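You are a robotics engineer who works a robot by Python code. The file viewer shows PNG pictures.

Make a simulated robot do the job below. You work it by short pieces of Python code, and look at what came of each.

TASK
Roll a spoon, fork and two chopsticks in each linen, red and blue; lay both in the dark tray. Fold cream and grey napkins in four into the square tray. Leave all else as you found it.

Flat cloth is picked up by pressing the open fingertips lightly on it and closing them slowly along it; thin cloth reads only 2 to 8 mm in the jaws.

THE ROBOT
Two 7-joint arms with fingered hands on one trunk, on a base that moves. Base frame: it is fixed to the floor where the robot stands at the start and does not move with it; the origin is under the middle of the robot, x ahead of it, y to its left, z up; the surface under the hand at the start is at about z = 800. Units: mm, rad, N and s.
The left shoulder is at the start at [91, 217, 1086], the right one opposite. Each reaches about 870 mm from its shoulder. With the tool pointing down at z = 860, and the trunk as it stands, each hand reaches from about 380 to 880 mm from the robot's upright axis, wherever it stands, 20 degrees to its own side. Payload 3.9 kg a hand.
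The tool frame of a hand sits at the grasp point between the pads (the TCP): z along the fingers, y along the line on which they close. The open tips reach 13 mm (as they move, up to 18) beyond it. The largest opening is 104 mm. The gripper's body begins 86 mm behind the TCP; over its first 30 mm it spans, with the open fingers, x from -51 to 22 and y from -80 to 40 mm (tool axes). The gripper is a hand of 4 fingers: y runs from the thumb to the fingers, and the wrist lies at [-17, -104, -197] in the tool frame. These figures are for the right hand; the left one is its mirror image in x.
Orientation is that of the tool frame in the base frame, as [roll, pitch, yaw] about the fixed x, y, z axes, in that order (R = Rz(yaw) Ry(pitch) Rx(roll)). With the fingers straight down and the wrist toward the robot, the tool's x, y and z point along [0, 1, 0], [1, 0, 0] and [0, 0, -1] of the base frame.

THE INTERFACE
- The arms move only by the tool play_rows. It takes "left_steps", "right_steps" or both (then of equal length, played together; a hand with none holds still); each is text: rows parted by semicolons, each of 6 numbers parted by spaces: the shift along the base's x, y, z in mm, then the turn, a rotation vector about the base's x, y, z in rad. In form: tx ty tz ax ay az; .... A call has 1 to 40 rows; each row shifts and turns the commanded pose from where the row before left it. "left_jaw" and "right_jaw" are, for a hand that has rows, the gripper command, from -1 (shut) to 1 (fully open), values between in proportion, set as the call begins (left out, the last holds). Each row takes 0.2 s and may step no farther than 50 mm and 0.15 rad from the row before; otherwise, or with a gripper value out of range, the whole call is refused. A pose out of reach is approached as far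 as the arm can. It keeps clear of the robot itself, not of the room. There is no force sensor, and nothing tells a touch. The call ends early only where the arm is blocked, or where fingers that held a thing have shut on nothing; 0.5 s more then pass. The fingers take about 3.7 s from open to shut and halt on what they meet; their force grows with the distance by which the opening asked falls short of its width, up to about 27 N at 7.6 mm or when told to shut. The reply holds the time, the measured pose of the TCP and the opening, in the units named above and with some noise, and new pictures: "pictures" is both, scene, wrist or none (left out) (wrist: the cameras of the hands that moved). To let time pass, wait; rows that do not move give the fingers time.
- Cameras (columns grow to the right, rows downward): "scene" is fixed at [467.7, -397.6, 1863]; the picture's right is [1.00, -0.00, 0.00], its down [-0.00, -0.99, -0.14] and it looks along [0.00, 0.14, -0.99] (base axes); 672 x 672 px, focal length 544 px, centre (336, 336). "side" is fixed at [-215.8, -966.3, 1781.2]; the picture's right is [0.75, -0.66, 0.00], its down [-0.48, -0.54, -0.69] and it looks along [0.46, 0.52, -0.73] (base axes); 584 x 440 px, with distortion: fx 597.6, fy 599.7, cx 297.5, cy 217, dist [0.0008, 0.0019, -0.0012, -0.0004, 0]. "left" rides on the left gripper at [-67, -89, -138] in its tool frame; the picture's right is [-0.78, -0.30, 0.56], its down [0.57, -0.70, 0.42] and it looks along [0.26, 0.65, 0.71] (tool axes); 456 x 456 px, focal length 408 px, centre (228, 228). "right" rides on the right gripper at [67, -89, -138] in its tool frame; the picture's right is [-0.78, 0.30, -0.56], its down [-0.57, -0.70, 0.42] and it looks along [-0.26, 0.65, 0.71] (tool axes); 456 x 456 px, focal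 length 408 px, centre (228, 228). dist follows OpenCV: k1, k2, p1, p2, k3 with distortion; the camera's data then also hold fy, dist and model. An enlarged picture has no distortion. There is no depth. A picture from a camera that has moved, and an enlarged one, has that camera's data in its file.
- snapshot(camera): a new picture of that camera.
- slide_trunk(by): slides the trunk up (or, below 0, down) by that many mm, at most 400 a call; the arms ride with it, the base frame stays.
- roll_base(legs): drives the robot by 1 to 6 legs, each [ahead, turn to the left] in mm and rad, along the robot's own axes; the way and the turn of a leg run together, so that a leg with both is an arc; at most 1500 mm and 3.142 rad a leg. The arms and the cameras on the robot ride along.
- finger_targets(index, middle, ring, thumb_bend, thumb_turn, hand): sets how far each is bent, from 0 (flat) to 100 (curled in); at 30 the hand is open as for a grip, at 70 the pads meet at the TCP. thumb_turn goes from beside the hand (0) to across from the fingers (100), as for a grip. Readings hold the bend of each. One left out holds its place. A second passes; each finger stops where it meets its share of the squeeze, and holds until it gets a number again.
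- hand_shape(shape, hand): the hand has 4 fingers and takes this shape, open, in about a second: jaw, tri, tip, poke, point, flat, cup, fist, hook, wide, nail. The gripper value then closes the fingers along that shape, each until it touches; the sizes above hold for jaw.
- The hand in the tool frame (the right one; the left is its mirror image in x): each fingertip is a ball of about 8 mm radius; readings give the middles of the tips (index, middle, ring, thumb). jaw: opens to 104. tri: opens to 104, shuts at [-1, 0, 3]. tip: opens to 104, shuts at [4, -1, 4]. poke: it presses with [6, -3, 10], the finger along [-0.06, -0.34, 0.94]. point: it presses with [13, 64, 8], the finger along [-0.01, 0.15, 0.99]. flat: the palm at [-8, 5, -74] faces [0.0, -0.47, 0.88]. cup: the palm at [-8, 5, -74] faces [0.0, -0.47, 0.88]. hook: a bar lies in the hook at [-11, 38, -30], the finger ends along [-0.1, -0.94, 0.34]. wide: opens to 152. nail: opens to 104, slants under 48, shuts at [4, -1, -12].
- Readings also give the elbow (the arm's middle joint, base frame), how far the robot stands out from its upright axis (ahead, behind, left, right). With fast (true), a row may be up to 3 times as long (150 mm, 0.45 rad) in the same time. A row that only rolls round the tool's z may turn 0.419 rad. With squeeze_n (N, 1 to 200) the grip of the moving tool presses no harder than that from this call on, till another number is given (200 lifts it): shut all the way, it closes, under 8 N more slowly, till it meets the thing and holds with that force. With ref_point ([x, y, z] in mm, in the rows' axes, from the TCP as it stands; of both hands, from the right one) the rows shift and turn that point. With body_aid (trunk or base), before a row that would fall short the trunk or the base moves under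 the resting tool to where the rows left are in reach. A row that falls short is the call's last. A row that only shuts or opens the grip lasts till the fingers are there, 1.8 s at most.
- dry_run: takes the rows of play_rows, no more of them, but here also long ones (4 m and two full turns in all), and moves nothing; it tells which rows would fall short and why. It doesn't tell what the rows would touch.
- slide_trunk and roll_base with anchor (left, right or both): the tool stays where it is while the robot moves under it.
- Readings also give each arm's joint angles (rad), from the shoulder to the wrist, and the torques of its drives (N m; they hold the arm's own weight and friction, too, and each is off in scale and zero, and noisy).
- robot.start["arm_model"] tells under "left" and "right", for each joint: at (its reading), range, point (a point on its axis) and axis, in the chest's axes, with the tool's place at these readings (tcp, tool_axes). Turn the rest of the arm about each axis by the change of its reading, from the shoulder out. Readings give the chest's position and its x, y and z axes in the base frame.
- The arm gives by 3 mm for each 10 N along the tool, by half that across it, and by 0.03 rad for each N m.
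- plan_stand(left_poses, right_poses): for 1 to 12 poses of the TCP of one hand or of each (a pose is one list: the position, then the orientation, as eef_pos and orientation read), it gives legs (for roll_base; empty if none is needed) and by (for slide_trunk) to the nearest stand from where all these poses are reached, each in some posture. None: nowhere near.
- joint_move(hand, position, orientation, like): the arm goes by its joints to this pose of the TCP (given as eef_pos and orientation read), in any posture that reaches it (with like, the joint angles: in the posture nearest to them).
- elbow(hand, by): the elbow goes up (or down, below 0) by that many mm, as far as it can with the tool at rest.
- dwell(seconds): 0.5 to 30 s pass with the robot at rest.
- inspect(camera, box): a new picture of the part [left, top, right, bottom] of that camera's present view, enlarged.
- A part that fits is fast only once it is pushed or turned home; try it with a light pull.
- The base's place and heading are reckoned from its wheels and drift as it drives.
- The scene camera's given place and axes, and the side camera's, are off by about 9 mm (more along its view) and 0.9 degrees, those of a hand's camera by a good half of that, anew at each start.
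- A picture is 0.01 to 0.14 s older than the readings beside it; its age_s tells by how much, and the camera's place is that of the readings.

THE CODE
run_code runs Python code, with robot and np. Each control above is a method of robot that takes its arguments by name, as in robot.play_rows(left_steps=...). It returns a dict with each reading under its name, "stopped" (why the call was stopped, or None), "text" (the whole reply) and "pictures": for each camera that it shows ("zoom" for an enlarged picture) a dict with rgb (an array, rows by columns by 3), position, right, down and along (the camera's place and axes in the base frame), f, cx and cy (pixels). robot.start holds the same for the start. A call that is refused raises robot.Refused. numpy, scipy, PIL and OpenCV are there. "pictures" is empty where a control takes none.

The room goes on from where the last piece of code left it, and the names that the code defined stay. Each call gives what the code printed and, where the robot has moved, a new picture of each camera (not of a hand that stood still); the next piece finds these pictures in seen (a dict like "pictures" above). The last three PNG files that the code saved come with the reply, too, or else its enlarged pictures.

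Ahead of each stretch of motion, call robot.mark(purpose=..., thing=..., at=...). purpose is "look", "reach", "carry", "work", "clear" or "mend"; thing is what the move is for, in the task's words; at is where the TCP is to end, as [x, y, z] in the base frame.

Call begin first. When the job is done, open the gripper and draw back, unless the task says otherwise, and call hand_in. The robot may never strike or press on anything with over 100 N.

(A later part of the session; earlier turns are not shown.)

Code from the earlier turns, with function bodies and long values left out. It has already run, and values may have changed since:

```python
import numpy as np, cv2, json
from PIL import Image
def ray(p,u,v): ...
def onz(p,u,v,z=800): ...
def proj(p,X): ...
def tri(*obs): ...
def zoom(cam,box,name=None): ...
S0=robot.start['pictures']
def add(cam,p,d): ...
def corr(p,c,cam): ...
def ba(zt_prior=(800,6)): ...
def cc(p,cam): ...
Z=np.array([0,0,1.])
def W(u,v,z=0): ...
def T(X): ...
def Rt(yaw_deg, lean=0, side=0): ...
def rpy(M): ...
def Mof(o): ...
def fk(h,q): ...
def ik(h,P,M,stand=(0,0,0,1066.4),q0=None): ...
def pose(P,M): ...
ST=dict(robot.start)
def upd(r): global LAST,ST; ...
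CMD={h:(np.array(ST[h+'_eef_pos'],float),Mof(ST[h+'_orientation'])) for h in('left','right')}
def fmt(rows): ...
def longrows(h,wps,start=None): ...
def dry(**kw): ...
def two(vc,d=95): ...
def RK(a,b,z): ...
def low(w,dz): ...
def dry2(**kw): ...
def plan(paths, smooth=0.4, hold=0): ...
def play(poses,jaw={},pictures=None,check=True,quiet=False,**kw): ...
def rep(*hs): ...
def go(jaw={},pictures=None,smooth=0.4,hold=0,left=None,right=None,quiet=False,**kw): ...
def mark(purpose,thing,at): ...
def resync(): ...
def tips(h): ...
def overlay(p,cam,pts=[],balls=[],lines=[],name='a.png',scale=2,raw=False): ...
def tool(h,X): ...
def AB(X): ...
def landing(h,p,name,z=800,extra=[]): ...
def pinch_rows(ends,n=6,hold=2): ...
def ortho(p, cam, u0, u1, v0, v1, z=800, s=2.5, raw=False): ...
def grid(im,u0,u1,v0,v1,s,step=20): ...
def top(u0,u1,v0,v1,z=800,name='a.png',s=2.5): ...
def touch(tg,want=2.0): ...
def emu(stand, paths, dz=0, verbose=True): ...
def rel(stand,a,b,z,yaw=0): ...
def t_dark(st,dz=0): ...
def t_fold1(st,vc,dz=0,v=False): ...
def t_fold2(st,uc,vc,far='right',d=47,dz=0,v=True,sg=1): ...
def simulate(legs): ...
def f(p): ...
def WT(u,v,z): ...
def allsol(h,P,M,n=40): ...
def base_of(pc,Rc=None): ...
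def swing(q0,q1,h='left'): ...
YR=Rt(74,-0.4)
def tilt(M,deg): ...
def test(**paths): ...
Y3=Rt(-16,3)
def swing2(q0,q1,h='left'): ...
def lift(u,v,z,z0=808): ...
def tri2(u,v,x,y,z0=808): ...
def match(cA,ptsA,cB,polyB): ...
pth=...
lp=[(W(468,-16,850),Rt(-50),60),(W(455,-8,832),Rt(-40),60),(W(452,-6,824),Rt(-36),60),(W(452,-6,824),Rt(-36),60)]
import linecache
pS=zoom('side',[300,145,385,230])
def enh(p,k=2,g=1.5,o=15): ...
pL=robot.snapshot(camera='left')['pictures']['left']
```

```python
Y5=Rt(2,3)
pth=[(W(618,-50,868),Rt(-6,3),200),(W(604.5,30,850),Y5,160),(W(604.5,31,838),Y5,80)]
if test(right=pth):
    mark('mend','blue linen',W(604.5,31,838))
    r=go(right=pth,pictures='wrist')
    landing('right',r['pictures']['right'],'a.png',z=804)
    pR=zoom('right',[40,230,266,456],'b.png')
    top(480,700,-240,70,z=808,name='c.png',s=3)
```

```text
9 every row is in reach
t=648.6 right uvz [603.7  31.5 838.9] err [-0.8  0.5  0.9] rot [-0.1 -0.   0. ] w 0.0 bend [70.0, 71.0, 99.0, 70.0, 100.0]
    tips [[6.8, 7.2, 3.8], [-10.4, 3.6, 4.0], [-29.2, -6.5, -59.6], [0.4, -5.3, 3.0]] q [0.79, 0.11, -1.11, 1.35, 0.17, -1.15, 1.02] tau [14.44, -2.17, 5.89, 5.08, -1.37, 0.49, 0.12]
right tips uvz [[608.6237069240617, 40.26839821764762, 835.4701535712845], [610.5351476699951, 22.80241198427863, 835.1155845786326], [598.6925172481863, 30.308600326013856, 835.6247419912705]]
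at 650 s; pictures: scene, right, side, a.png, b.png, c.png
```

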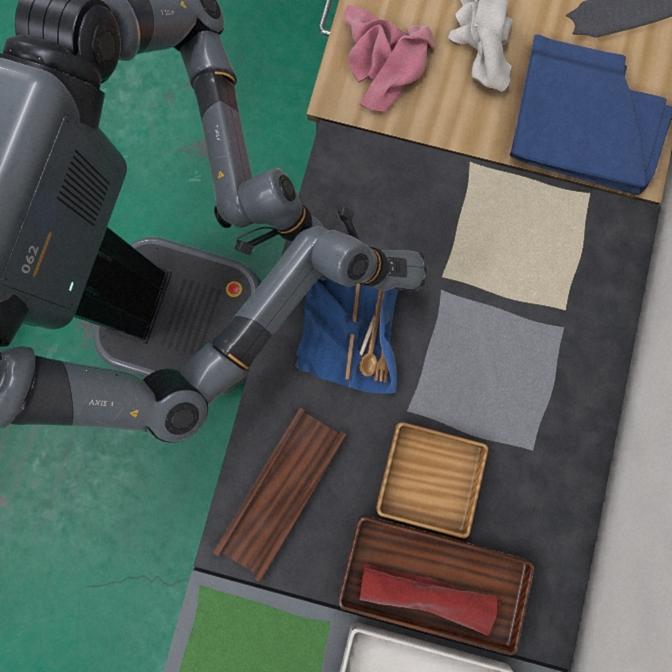

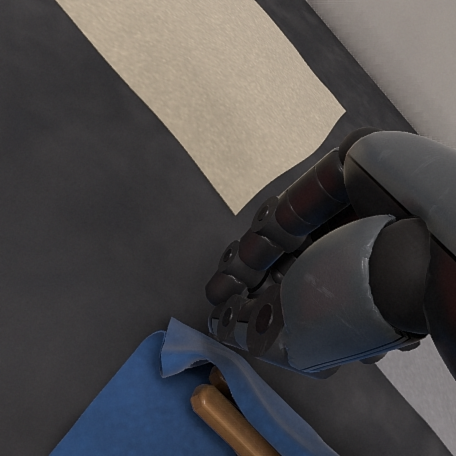

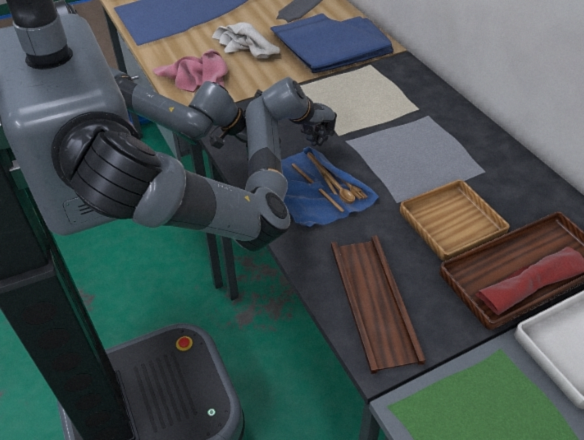

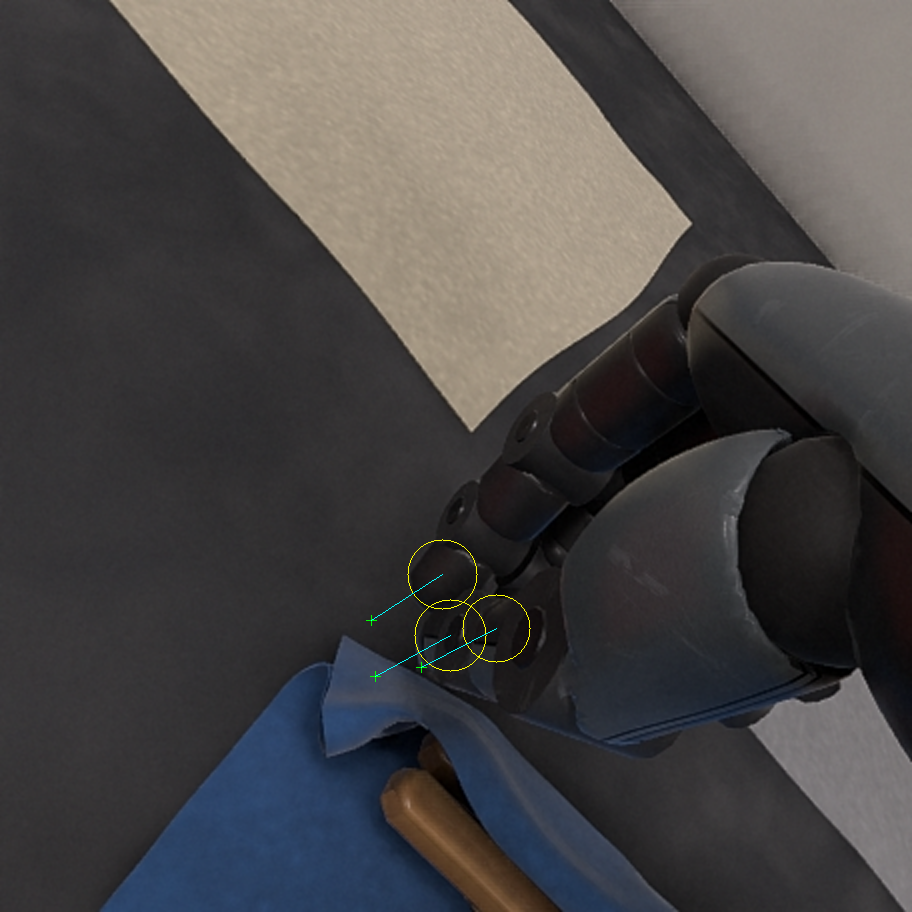

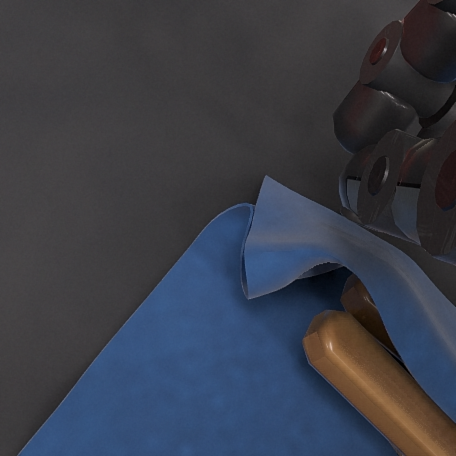

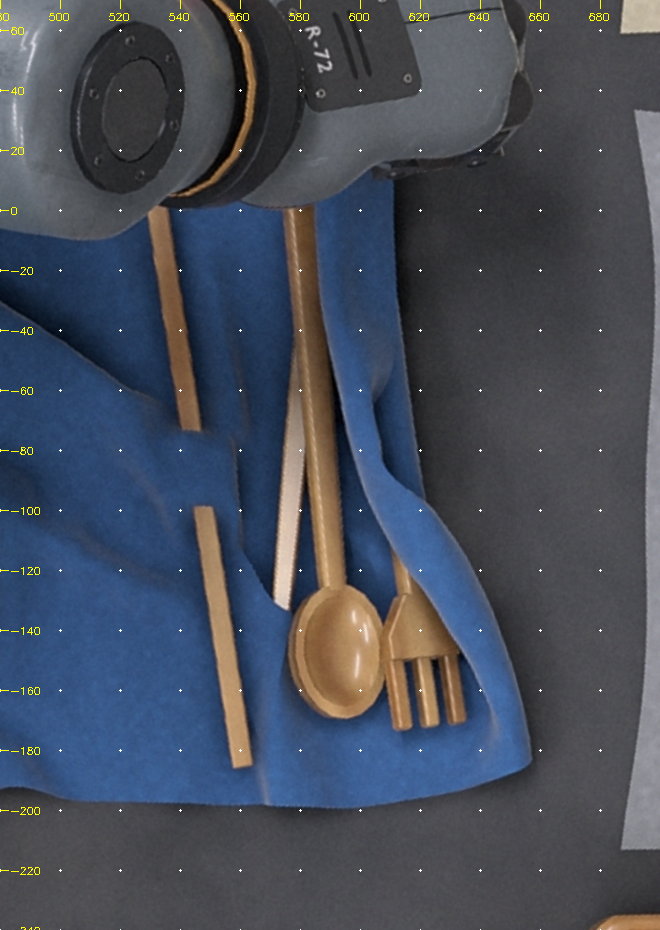

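```python
cR=cc(pR,'right'); cam=cc(S0['scene'],'scene')
for nm,(x,y),(u,v) in (('corner',(266,176),(602.5,43)),('fold',(248,299),(573,36)),('bottom fold',(245,204),(590,44)),('spoon end',(318,322),(579,21))):
    X,e=tri((cR,x,y),(cam,*proj(cam,W(u,v,812)))); print(nm,T(X).round(1),e)
pS=zoom('side',[290,135,340,185]); Image.fromarray(enh(pS)).save('a.png'); cS=cc(pS,'side')
```

```text
corner [601.8  43.8 802.8] [2.0, 2.0]
fold [570.8  32.1 818. ] [3.1, 3.1]
bottom fold [589.1  43.5 808.3] [1.8, 1.8]
spoon end [577.3  17.4 819.6] [2.2, 2.2]
at 654 s; pictures: a.png
```

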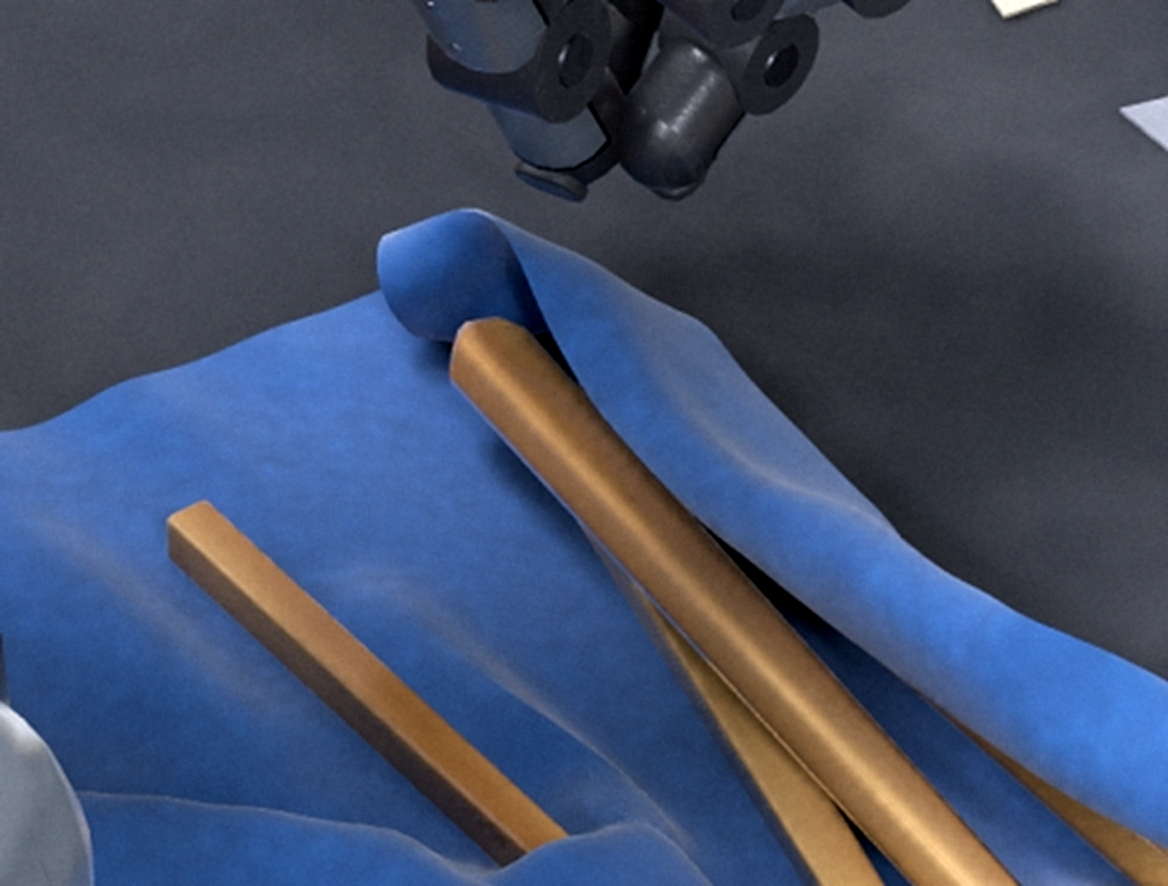

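```python
mark('mend','blue linen',W(645,36,811))
r=go(right=[(W(602,33.5,824),Y5,70),(W(601.5,33.5,813),Y5,25)],quiet=True); print(ST['right_eef_pos'][2])
r=go(right=[(W(606,34,811.3),Y5,25),(W(640,36,811),Y5,45)],pictures='wrist')
top(400,720,-240,90,z=808,name='c.png',s=2.6); pS=zoom('side',[285,135,385,235],'a.png')
```

```text
813.6
t=658.6 right uvz [638.8  35.9 812.1] err [-1.2 -0.1  1.1] rot [-0.2 -0.  -0.1] w 0.0 bend [70.0, 71.0, 100.0, 70.0, 100.0]
    tips [[7.5, 5.9, 3.4], [-10.4, 3.1, 3.3], [-30.1, -3.8, -64.5], [0.6, -3.4, 1.7]] q [1.08, 0.15, -1.44, 1.15, 0.44, -0.92, 1.26] tau [15.56, 0.35, 6.38, 2.34, -1.05, 0.11, 0.18]
at 660 s; pictures: scene, right, side, c.png, a.png
```

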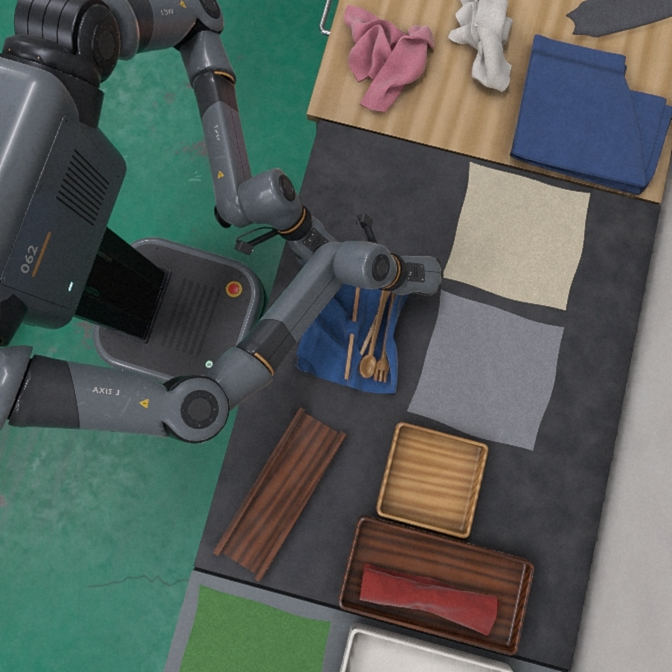

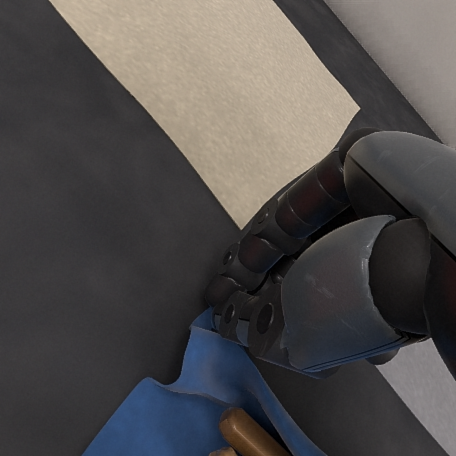

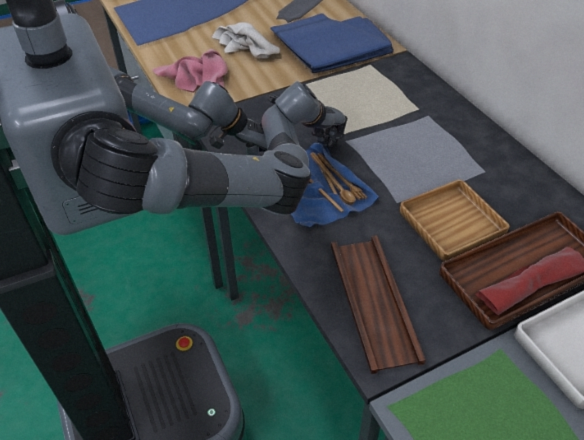

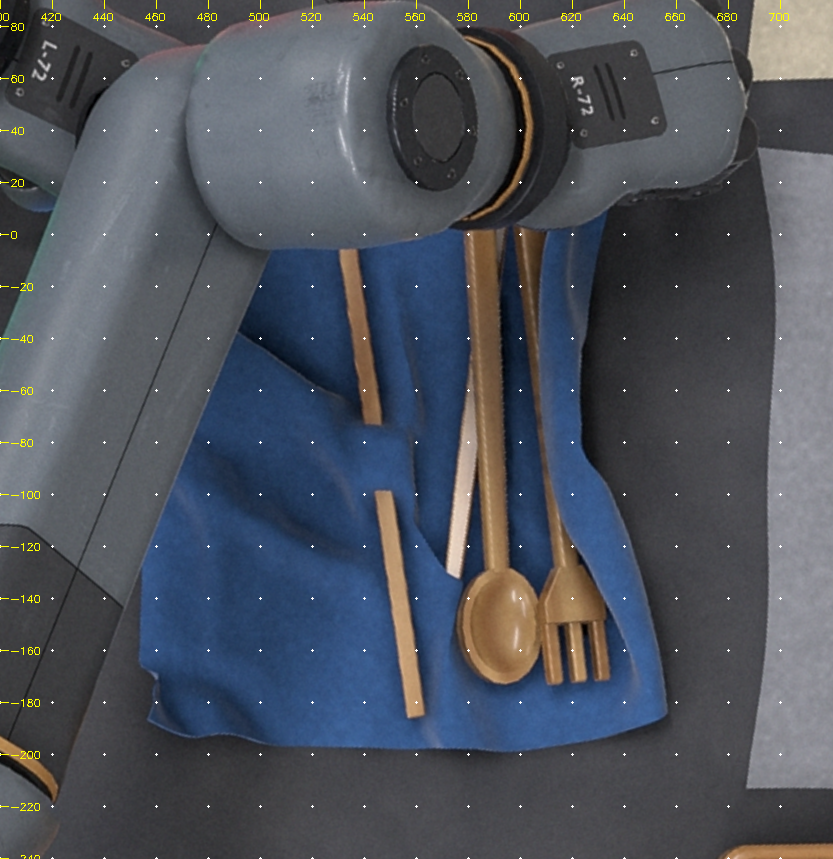

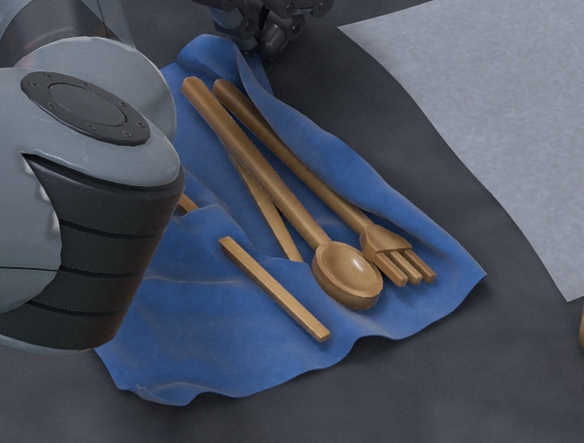

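```python
YLr=Rt(-36,0)
r=go(right=[(W(660,37,811),Y5,45)],pictures='wrist',quiet=True)
pL=robot.snapshot(camera='left')['pictures']['left']; Image.fromarray(enh(pL,2,1.2,5)).save('a.png')
pS=zoom('side',[285,135,385,235],'b.png')
top(380,700,-240,90,z=808,name='c.png',s=2.6); rep('left','right')
```

```text
t=665.6 left uvz [450.9  -6.5 825.2] err [-1.1 -0.5  1.2] rot [-0.2 -0.   0.2] w 0.0 bend [71.0, 71.0, 100.0, 70.0, 100.0]
    tips [[-7.5, 1.3, 2.7], [10.7, 2.6, 5.2], [30.7, -5.6, -64.0], [3.2, -7.4, 2.6]] q [0.07, 0.85, -0.87, 2.27, 0.1, -1.13, 0.85] tau [7.44, 2.83, 5.52, 7.31, -1.41, 0.37, -0.02]
t=665.6 right uvz [659.1  37.2 812.3] err [-0.9  0.2  1.3] rot [-0.2 -0.  -0.1] w 0.0 bend [70.0, 71.0, 100.0, 70.0, 100.0]
    tips [[7.5, 5.9, 3.4], [-10.4, 3.1, 3.3], [-30.1, -3.8, -64.5], [0.5, -1.9, 1.8]] q [1.1, 0.11, -1.43, 1.04, 0.48, -0.87, 1.21] tau [15.9, 0.16, 5.89, 1.3, -0.86, 0.2, 0.06]
at 667 s; pictures: scene, right, side, a.png, b.png, c.png
```

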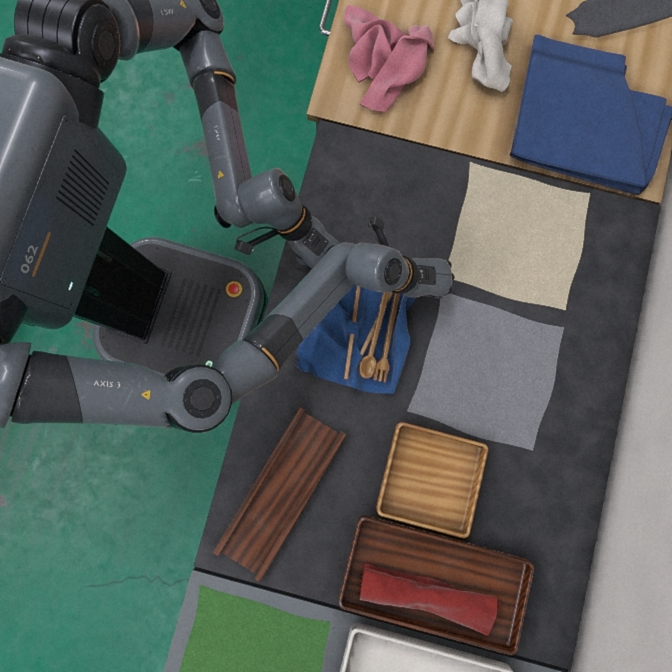

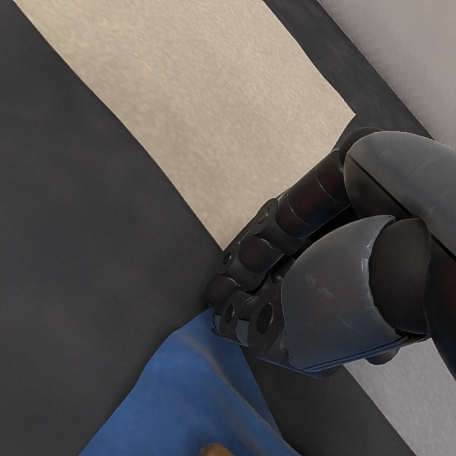

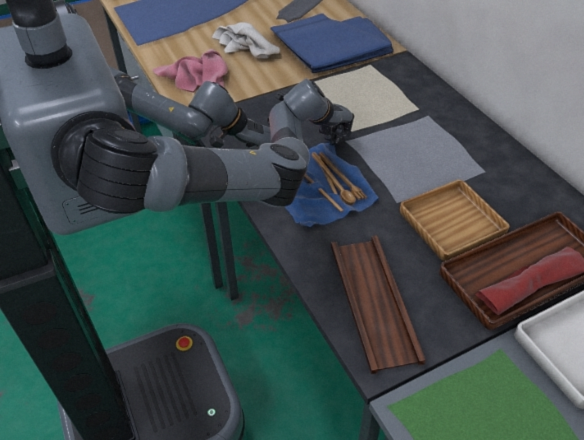

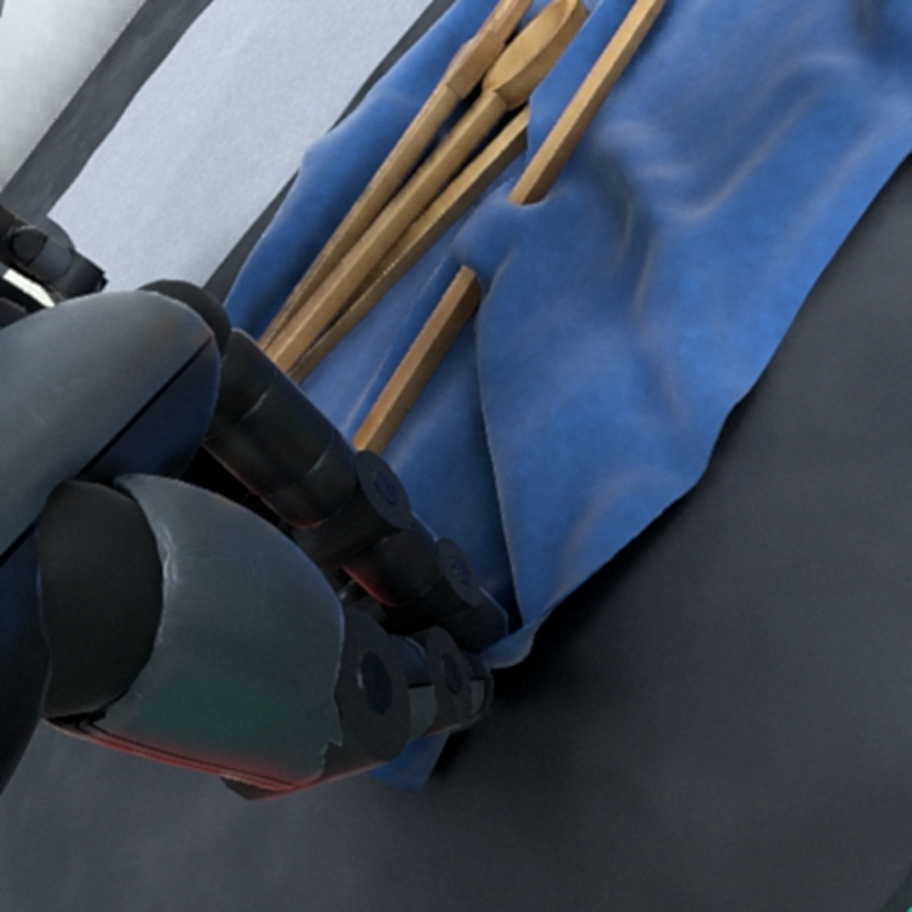

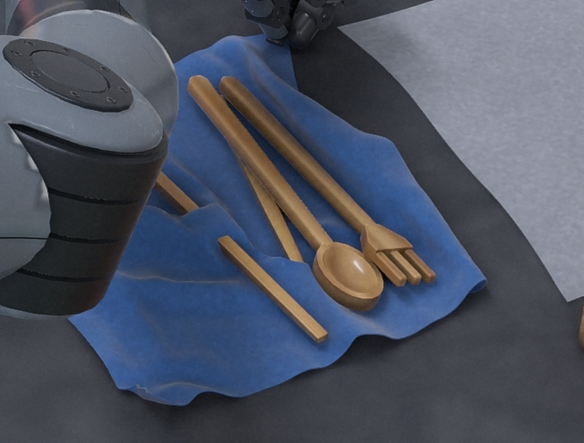

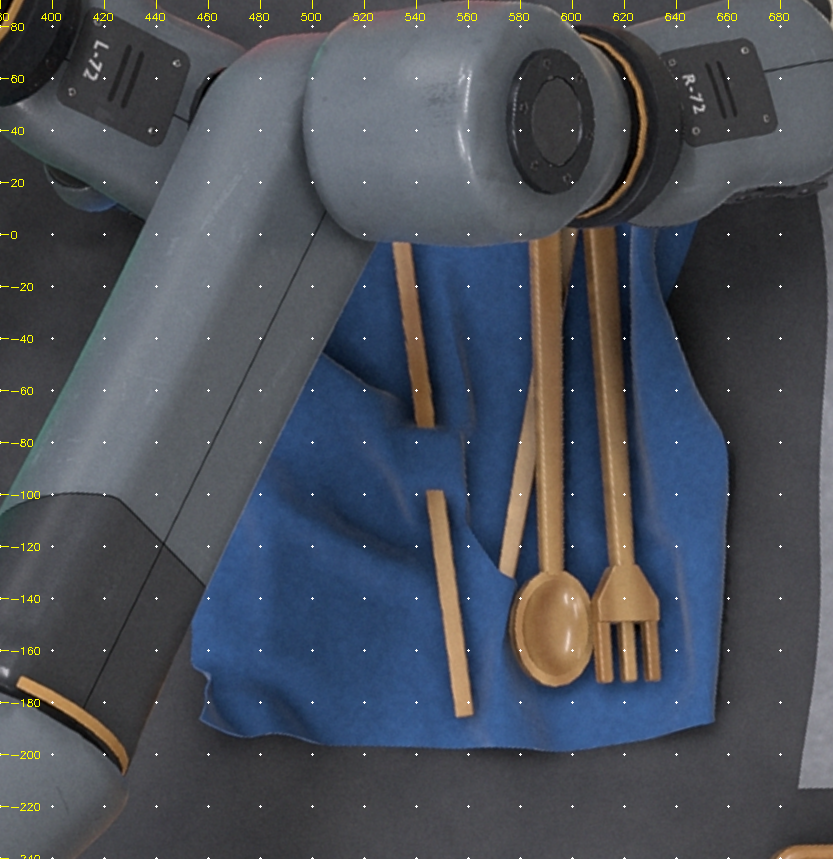

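```python
YC=Rt(-8,-0.4); YA=Rt(74,28)
mark('mend','blue linen',W(420,14,824))
r=go(left=[(W(444,-1,821),YLr,-0.6),(W(432,8,821),YLr,25),(W(418,16,824),YLr,50)],jaw={'left':26},quiet=True)
rp=[(W(661,36,835),Y5,110),(W(630,-70,875),Rt(22,8),220),(W(560,-185,862),Rt(60,22),220),(W(533,-188,835),YA,130)]
lp=[(W(420,18,845),Rt(-34),80),(W(440,22,868),Rt(-28),80),(W(500,-20,865),Rt(-14),150),(W(537,-48,838),YC,100)]
if test(right=rp,left=lp):
    mark('mend','chopstick',W(537,-48,838))
    r=go(right=rp,left=lp,jaw={'left':16},pictures='wrist')
    landing('left',r['pictures']['left'],'a.png',z=806); landing('right',r['pictures']['right'],'b.png',z=802)
    top(380,700,-240,90,z=806,name='c.png',s=2.6)
```

```text
14 every row is in reach
t=674.3 left uvz [536.  -48.3 839.2] err [-1.  -0.3  1.2] rot [ 0.1 -0.2 -0.2] w 14.0 bend [64.0, 64.0, 95.0, 65.0, 100.0]
    tips [[-8.5, 15.8, 3.8], [10.0, 15.8, 4.1], [29.7, -8.0, -53.6], [-0.5, -17.0, 3.2]] q [0.34, 0.49, -0.9, 1.95, -0.03, -1.5, 1.21] tau [11.63, -0.78, 5.88, 6.82, -1.53, 0.19, 0.05]
t=674.3 right uvz [ 532.  -188.4  835. ] err [-1.  -0.4  0. ] rot [0.2 0.1 0. ] w 0.0 bend [70.0, 71.0, 99.0, 70.0, 100.0]
    tips [[7.0, 7.0, 4.2], [-10.8, 4.1, 3.8], [-29.8, -6.1, -60.1], [0.1, -4.1, 2.6]] q [1.38, 0.92, -2.23, 1.52, 0.57, 0.81, 0.56] tau [16.9, 4.77, 6.17, -0.89, 0.31, 0.78, 0.15]
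left tips uvz [[552.7807521769641, -54.60050547517422, 835.326268443778], [550.2629923133056, -36.272065345421176, 835.0632709551792], [519.1999287129634, -51.13787873754681, 836.0601019095491]]
right tips uvz [[525.0203357823752, -180.20111133994402, 834.6085687643894], [542.8211187875603, -182.93476352821182, 833.5745135840946], [531.9234590400739, -190.7373686297045, 830.7726631851306]]
at 674 s; pictures: scene, right, left, side, a.png, b.png, c.png
```

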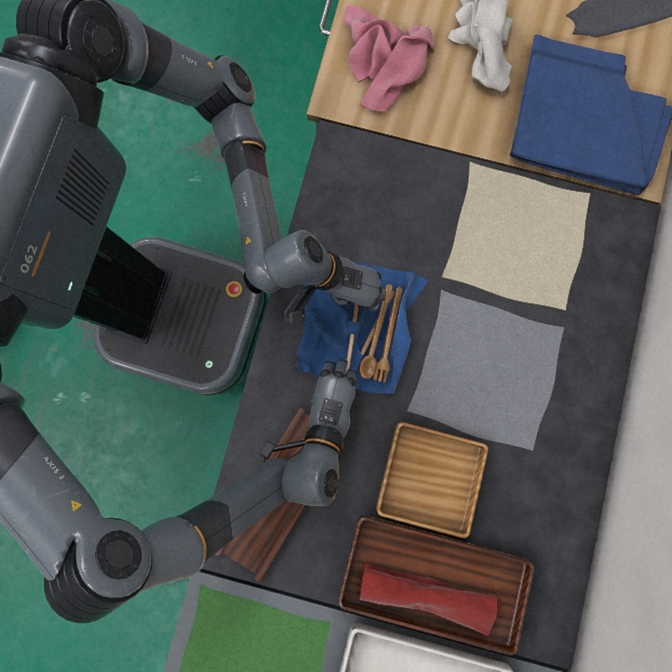

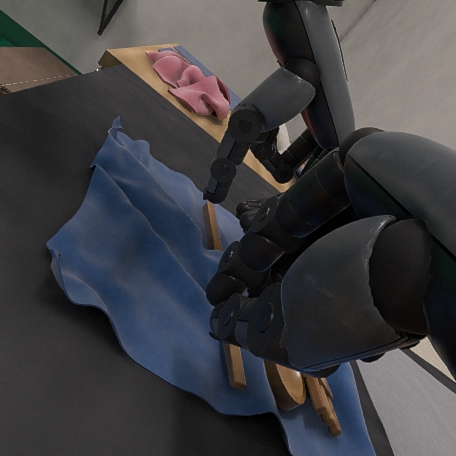

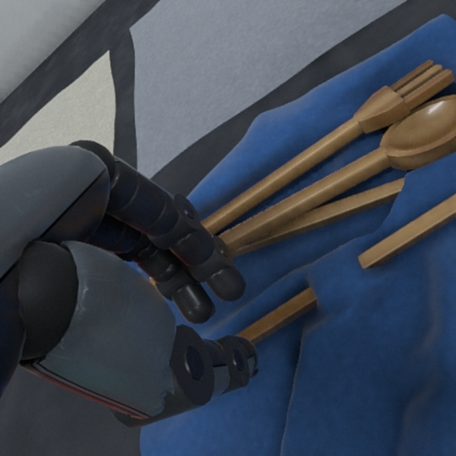

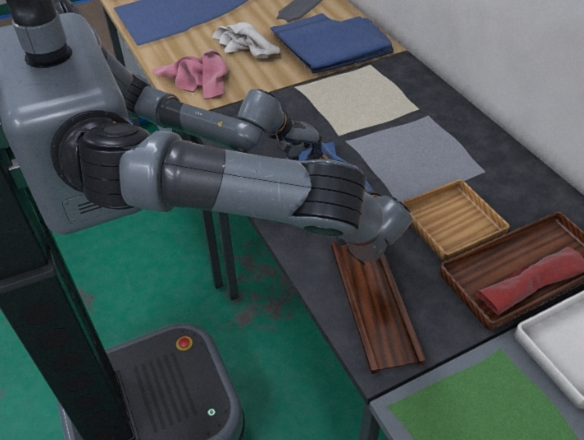

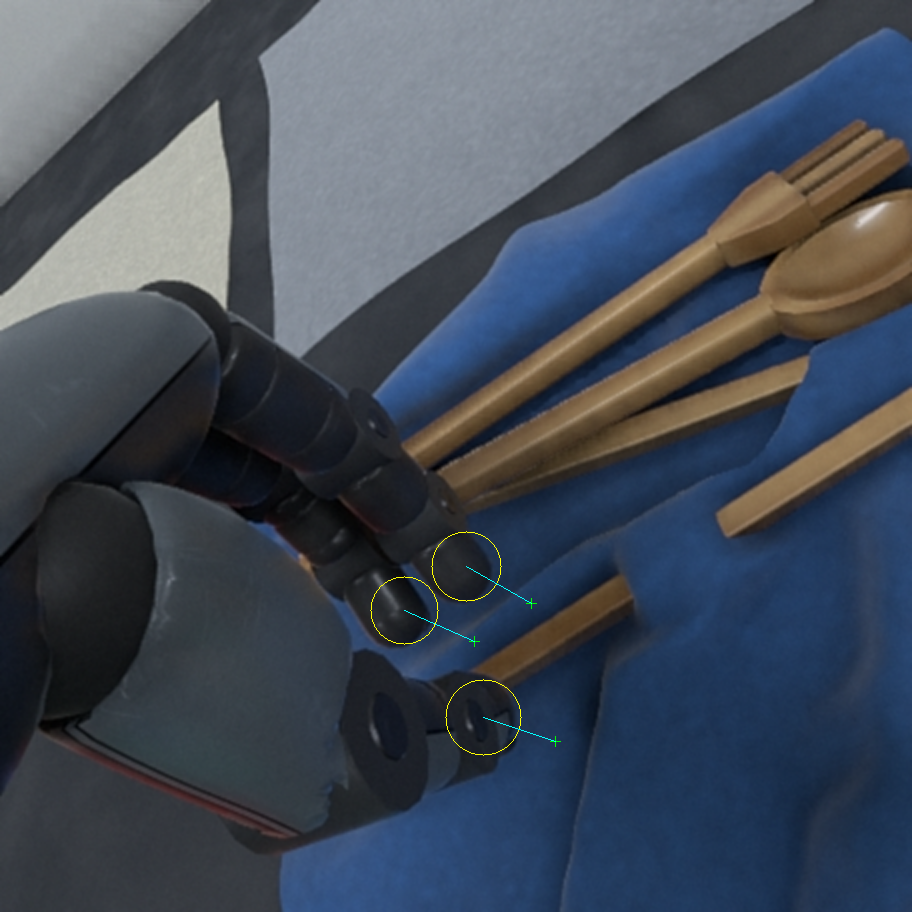

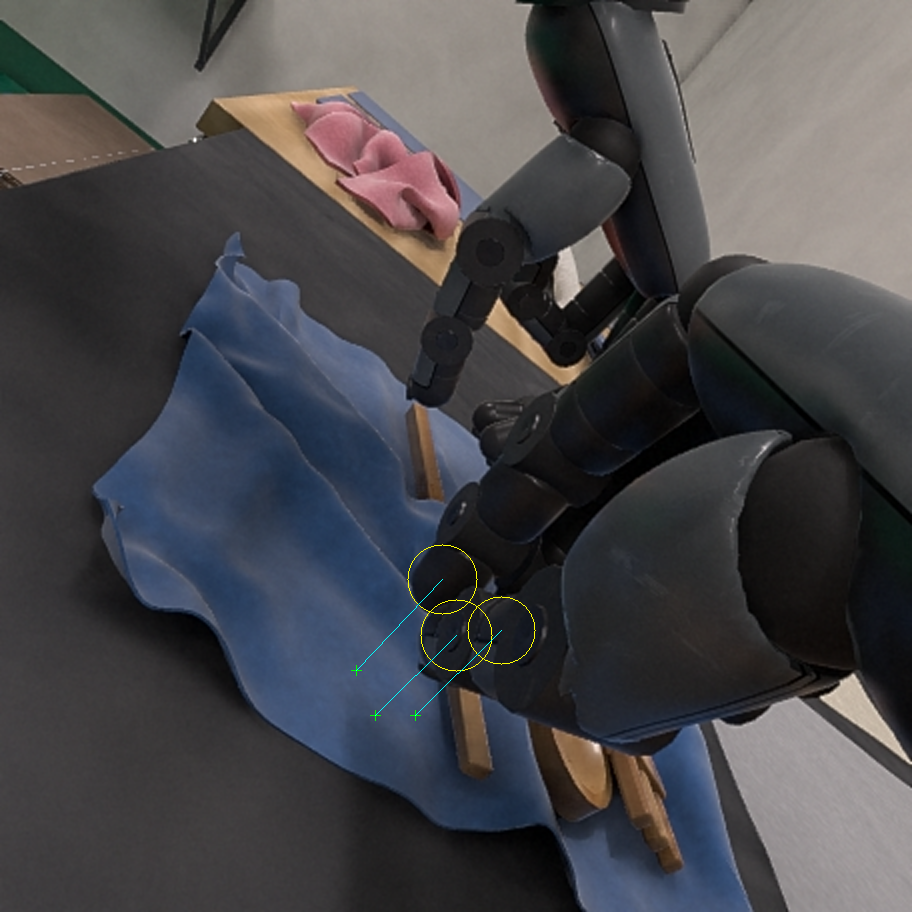

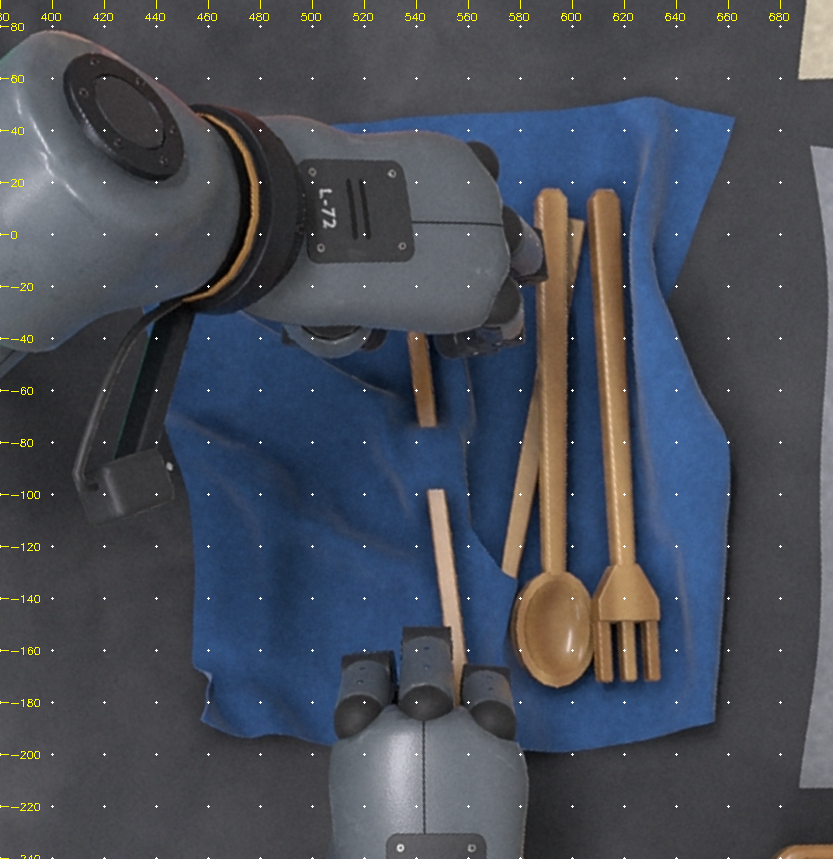

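```python
pL=zoom('left',[200,130,456,386]); cL=cc(pL,'left'); Image.fromarray(enh(pL,2,1.3,5)).save('a.png')
pR=zoom('right',[170,170,280,280]); cR=cc(pR,'right'); Image.fromarray(enh(pR,2,1.6,5)).save('b.png')
ims=[]
for z in (806,812,818):
    im,_,_=ortho(pL,'left',510,610,-150,-30,z,4); ims.append(grid(im,510,610,-150,-30,4))
Image.fromarray(np.hstack(ims)).save('c.png')
```

```text
at 674 s; pictures: a.png, b.png, c.png
```

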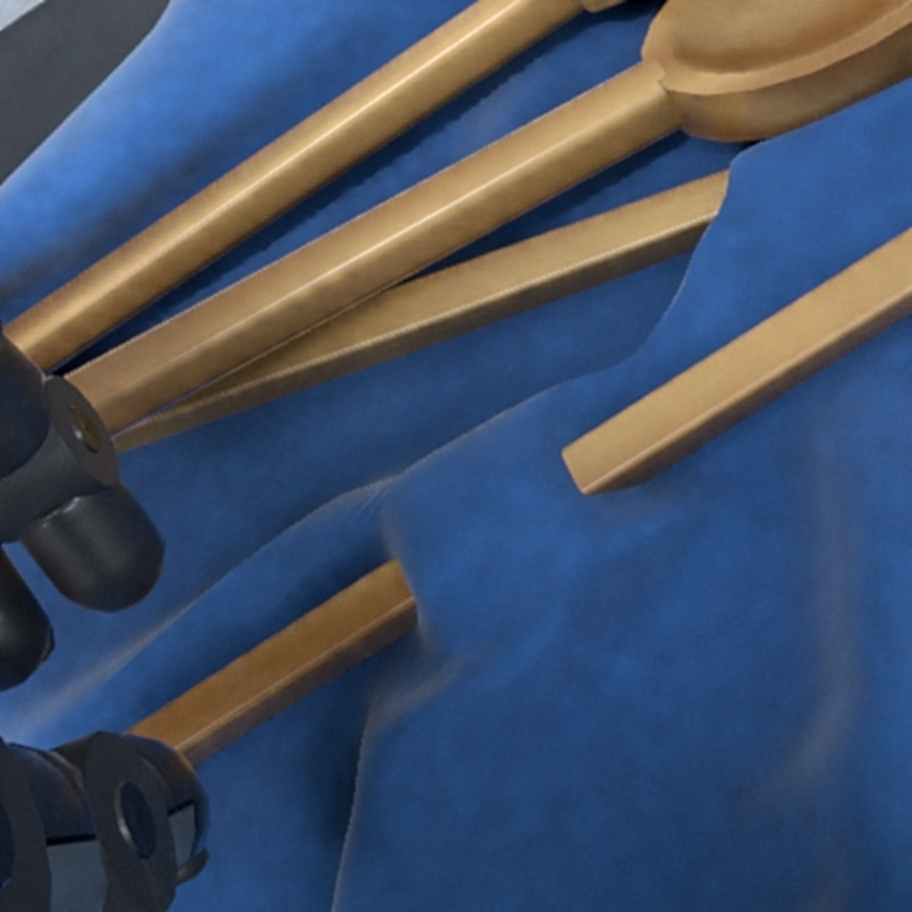

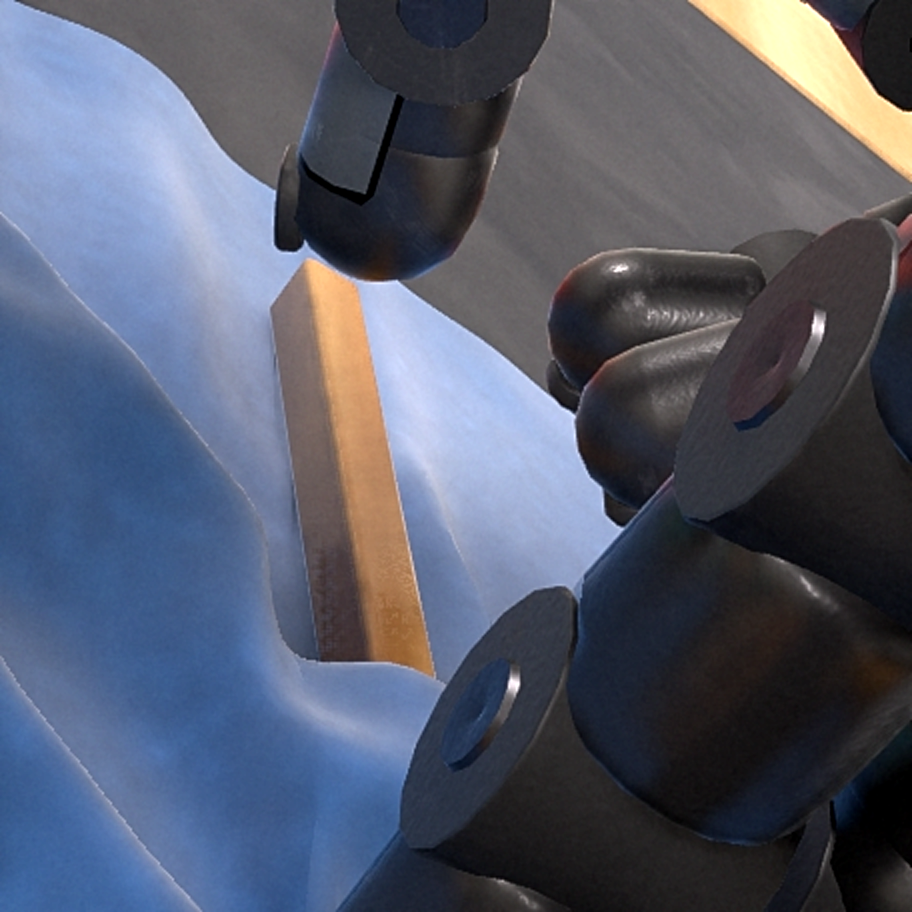

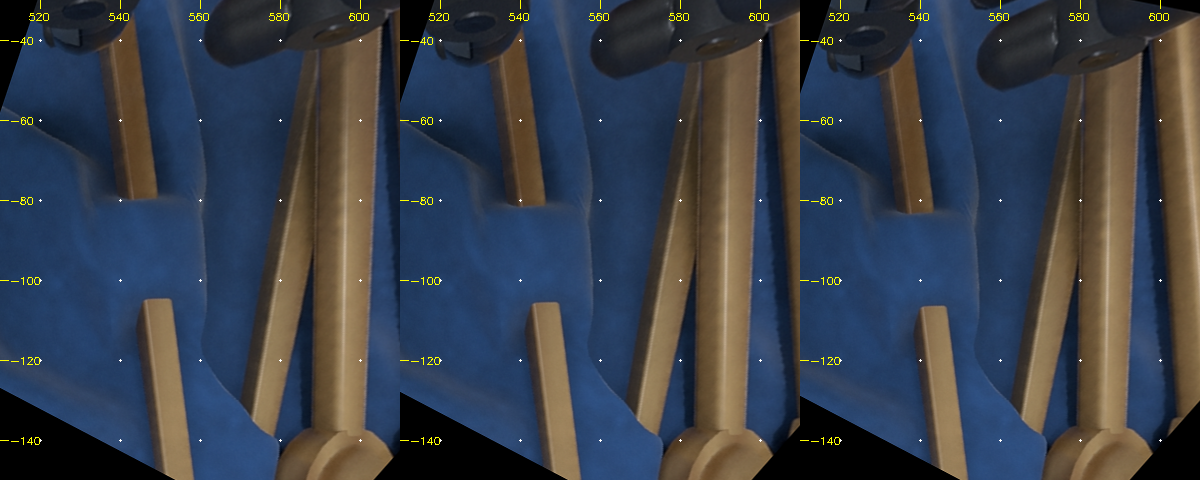

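```python
mark('mend','chopstick',W(540.5,-46,815))
r=go(left=[(W(540.5,-46,825),YC,60),(W(540.5,-46,815),YC,25)],right=[(W(534,-186,822),YA,60),(W(534,-186,811.5),YA,25)])
r=play(pinch_rows({'left':[0,0,0]},n=3,hold=1),jaw={'left':0},squeeze_n=6,check=False,pictures='wrist')
zoom('right',[170,170,280,280],'b.png')
P=CMD['left'][0]; axc=np.array(W(-np.sin(np.radians(7.5)),np.cos(np.radians(7.5)),0))
mark('mend','chopstick',P+axc*30+Z*1)
r=go(left=[(P+axc*30+Z*1,YC,35)],pictures='wrist')
top(440,680,-240,90,z=808,name='c.png',s=2.6); zoom('left',[200,130,456,386],'a.png')
```

```text
t=676.0 left uvz [539.8 -46.4 815.7] err [-0.7 -0.4  0.7] rot [ 0.1 -0.2 -0.2] w 14.0 bend [64.0, 64.0, 95.0, 65.0, 100.0]
    tips [[-8.5, 15.8, 3.8], [10.0, 15.8, 4.1], [29.7, -8.0, -53.6], [-0.5, -17.0, 3.2]] q [0.32, 0.49, -0.91, 1.89, -0.05, -1.43, 1.22] tau [11.64, -0.62, 5.42, 6.96, -1.56, 0.17, 0.03]
t=676.0 right uvz [ 534.1 -186.3  812.5] err [ 0.1 -0.3  1. ] rot [0.2 0.1 0. ] w 0.0 bend [70.0, 71.0, 99.0, 70.0, 100.0]
    tips [[7.0, 7.0, 4.2], [-10.8, 2.7, 3.0], [-29.8, -6.1, -60.1], [0.2, -2.5, 1.8]] q [1.32, 0.87, -2.22, 1.45, 0.58, 0.82, 0.54] tau [16.46, 5.37, 5.96, -1.31, 0.24, 0.72, 0.1]
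t=678.1 left uvz [540.6 -46.7 819.3] err [ 0.1 -0.7  4.3] rot [-0.1 -0.4 -0.2] w 0.0 bend [70.0, 71.0, 100.0, 70.0, 100.0]
    tips [[-7.2, 2.3, 3.9], [11.0, 4.2, 3.8], [30.4, -5.6, -60.7], [0.9, -6.8, 3.2]] q [0.32, 0.49, -0.91, 1.89, -0.05, -1.44, 1.22] tau [8.77, 0.24, 3.79, 4.66, -0.67, -0.23, -0.06]
t=680.4 left uvz [535.9 -16.3 818.8] err [-0.7 -0.1  2.8] rot [ 0.  -0.3 -0.2] w 0.0 bend [70.0, 71.0, 96.0, 70.0, 100.0]
    tips [[-7.2, 2.3, 3.9], [11.2, 4.2, 4.0], [30.1, -7.5, -56.2], [0.9, -6.8, 3.2]] q [0.27, 0.56, -0.87, 1.95, -0.03, -1.4, 1.19] tau [9.25, 0.59, 4.56, 5.29, -1.0, -0.15, -0.04]
at 680 s; pictures: scene, right, left, side, b.png, c.png, a.png
```

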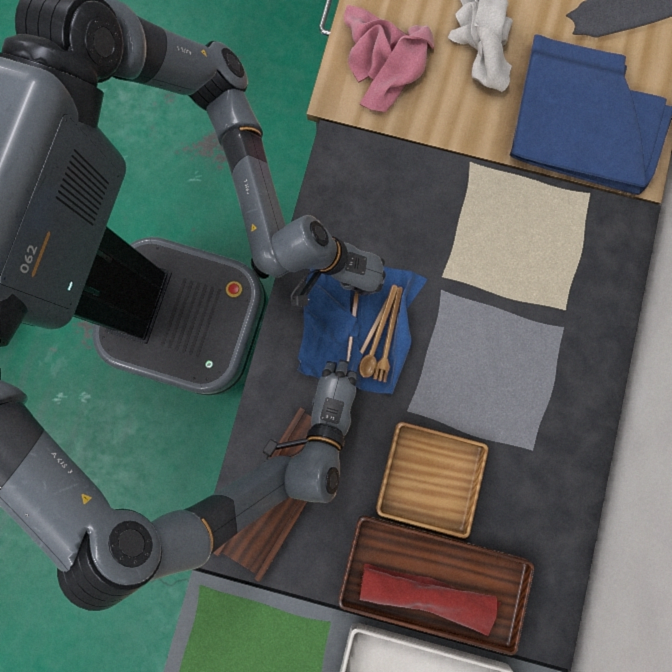

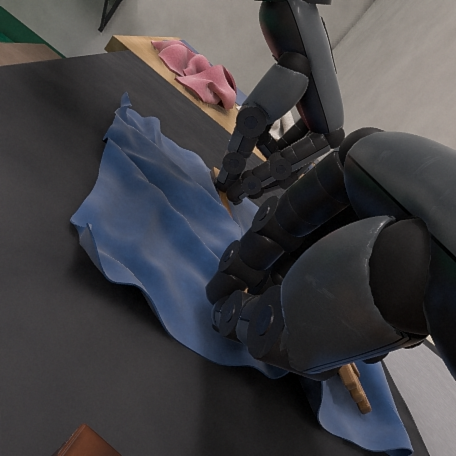

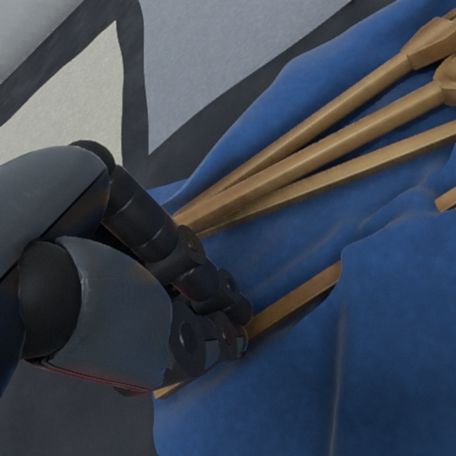

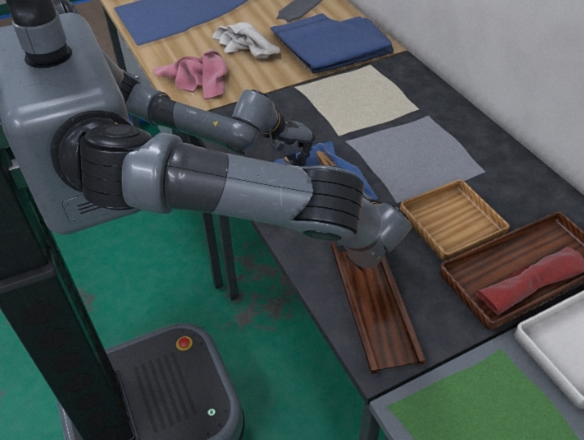

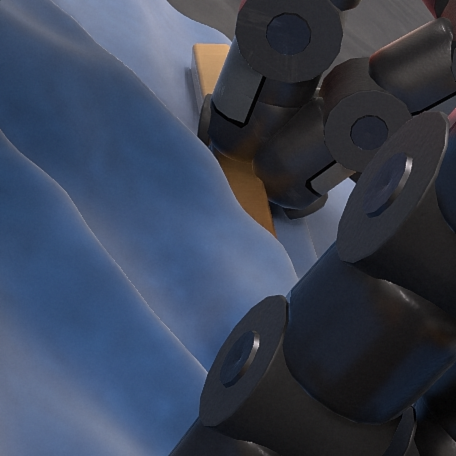

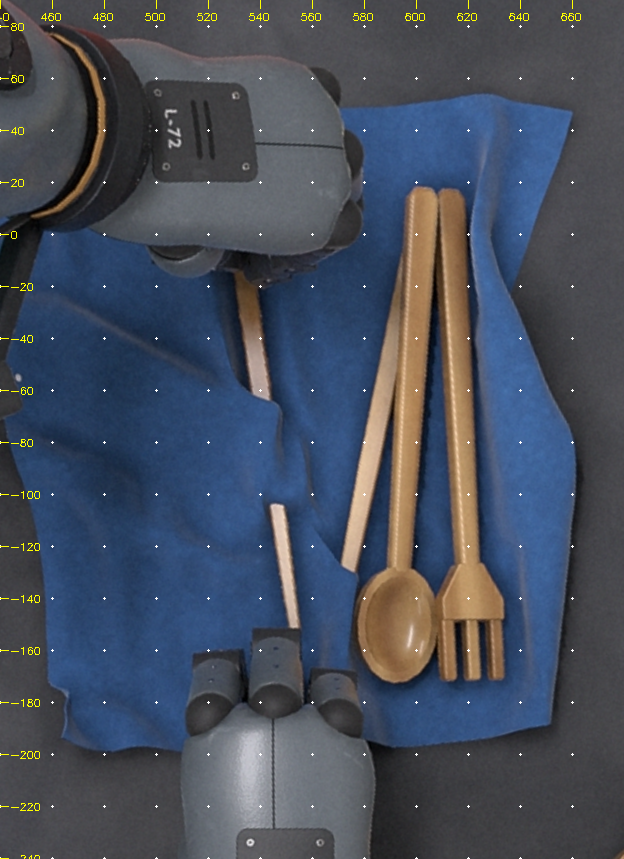

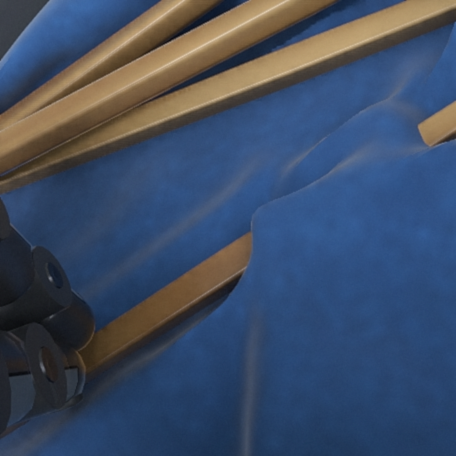

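```python
cL=cc(seen['left'],'left'); print('left end',T(onz(cL,155,395,808)))
P=CMD['left'][0]
mark('mend','chopstick',P+axc*90)
r=go(left=[(P+axc*20+Z*0.7,YC,45),(P+axc*90+Z*0.3,YC,50)],pictures='wrist')
top(440,680,-240,160,z=808,name='c.png',s=2.4); zoom('right',[130,130,280,280],'b.png')
```

```text
left end [523.2  34.7 808. ]
t=683.4 left uvz [524.2  72.4 818.5] err [-0.7 -0.6  2.2] rot [ 0.  -0.1 -0.1] w 0.0 bend [70.0, 71.0, 95.0, 70.0, 100.0]
    tips [[-7.0, 3.3, 4.4], [11.2, 4.2, 4.0], [30.1, -7.0, -54.1], [1.3, -6.5, 3.4]] q [0.11, 0.77, -0.72, 2.08, 0.07, -1.28, 1.12] tau [8.14, 3.92, 5.4, 5.9, -1.13, -0.01, -0.01]
at 684 s; pictures: scene, left, side, c.png, b.png
```

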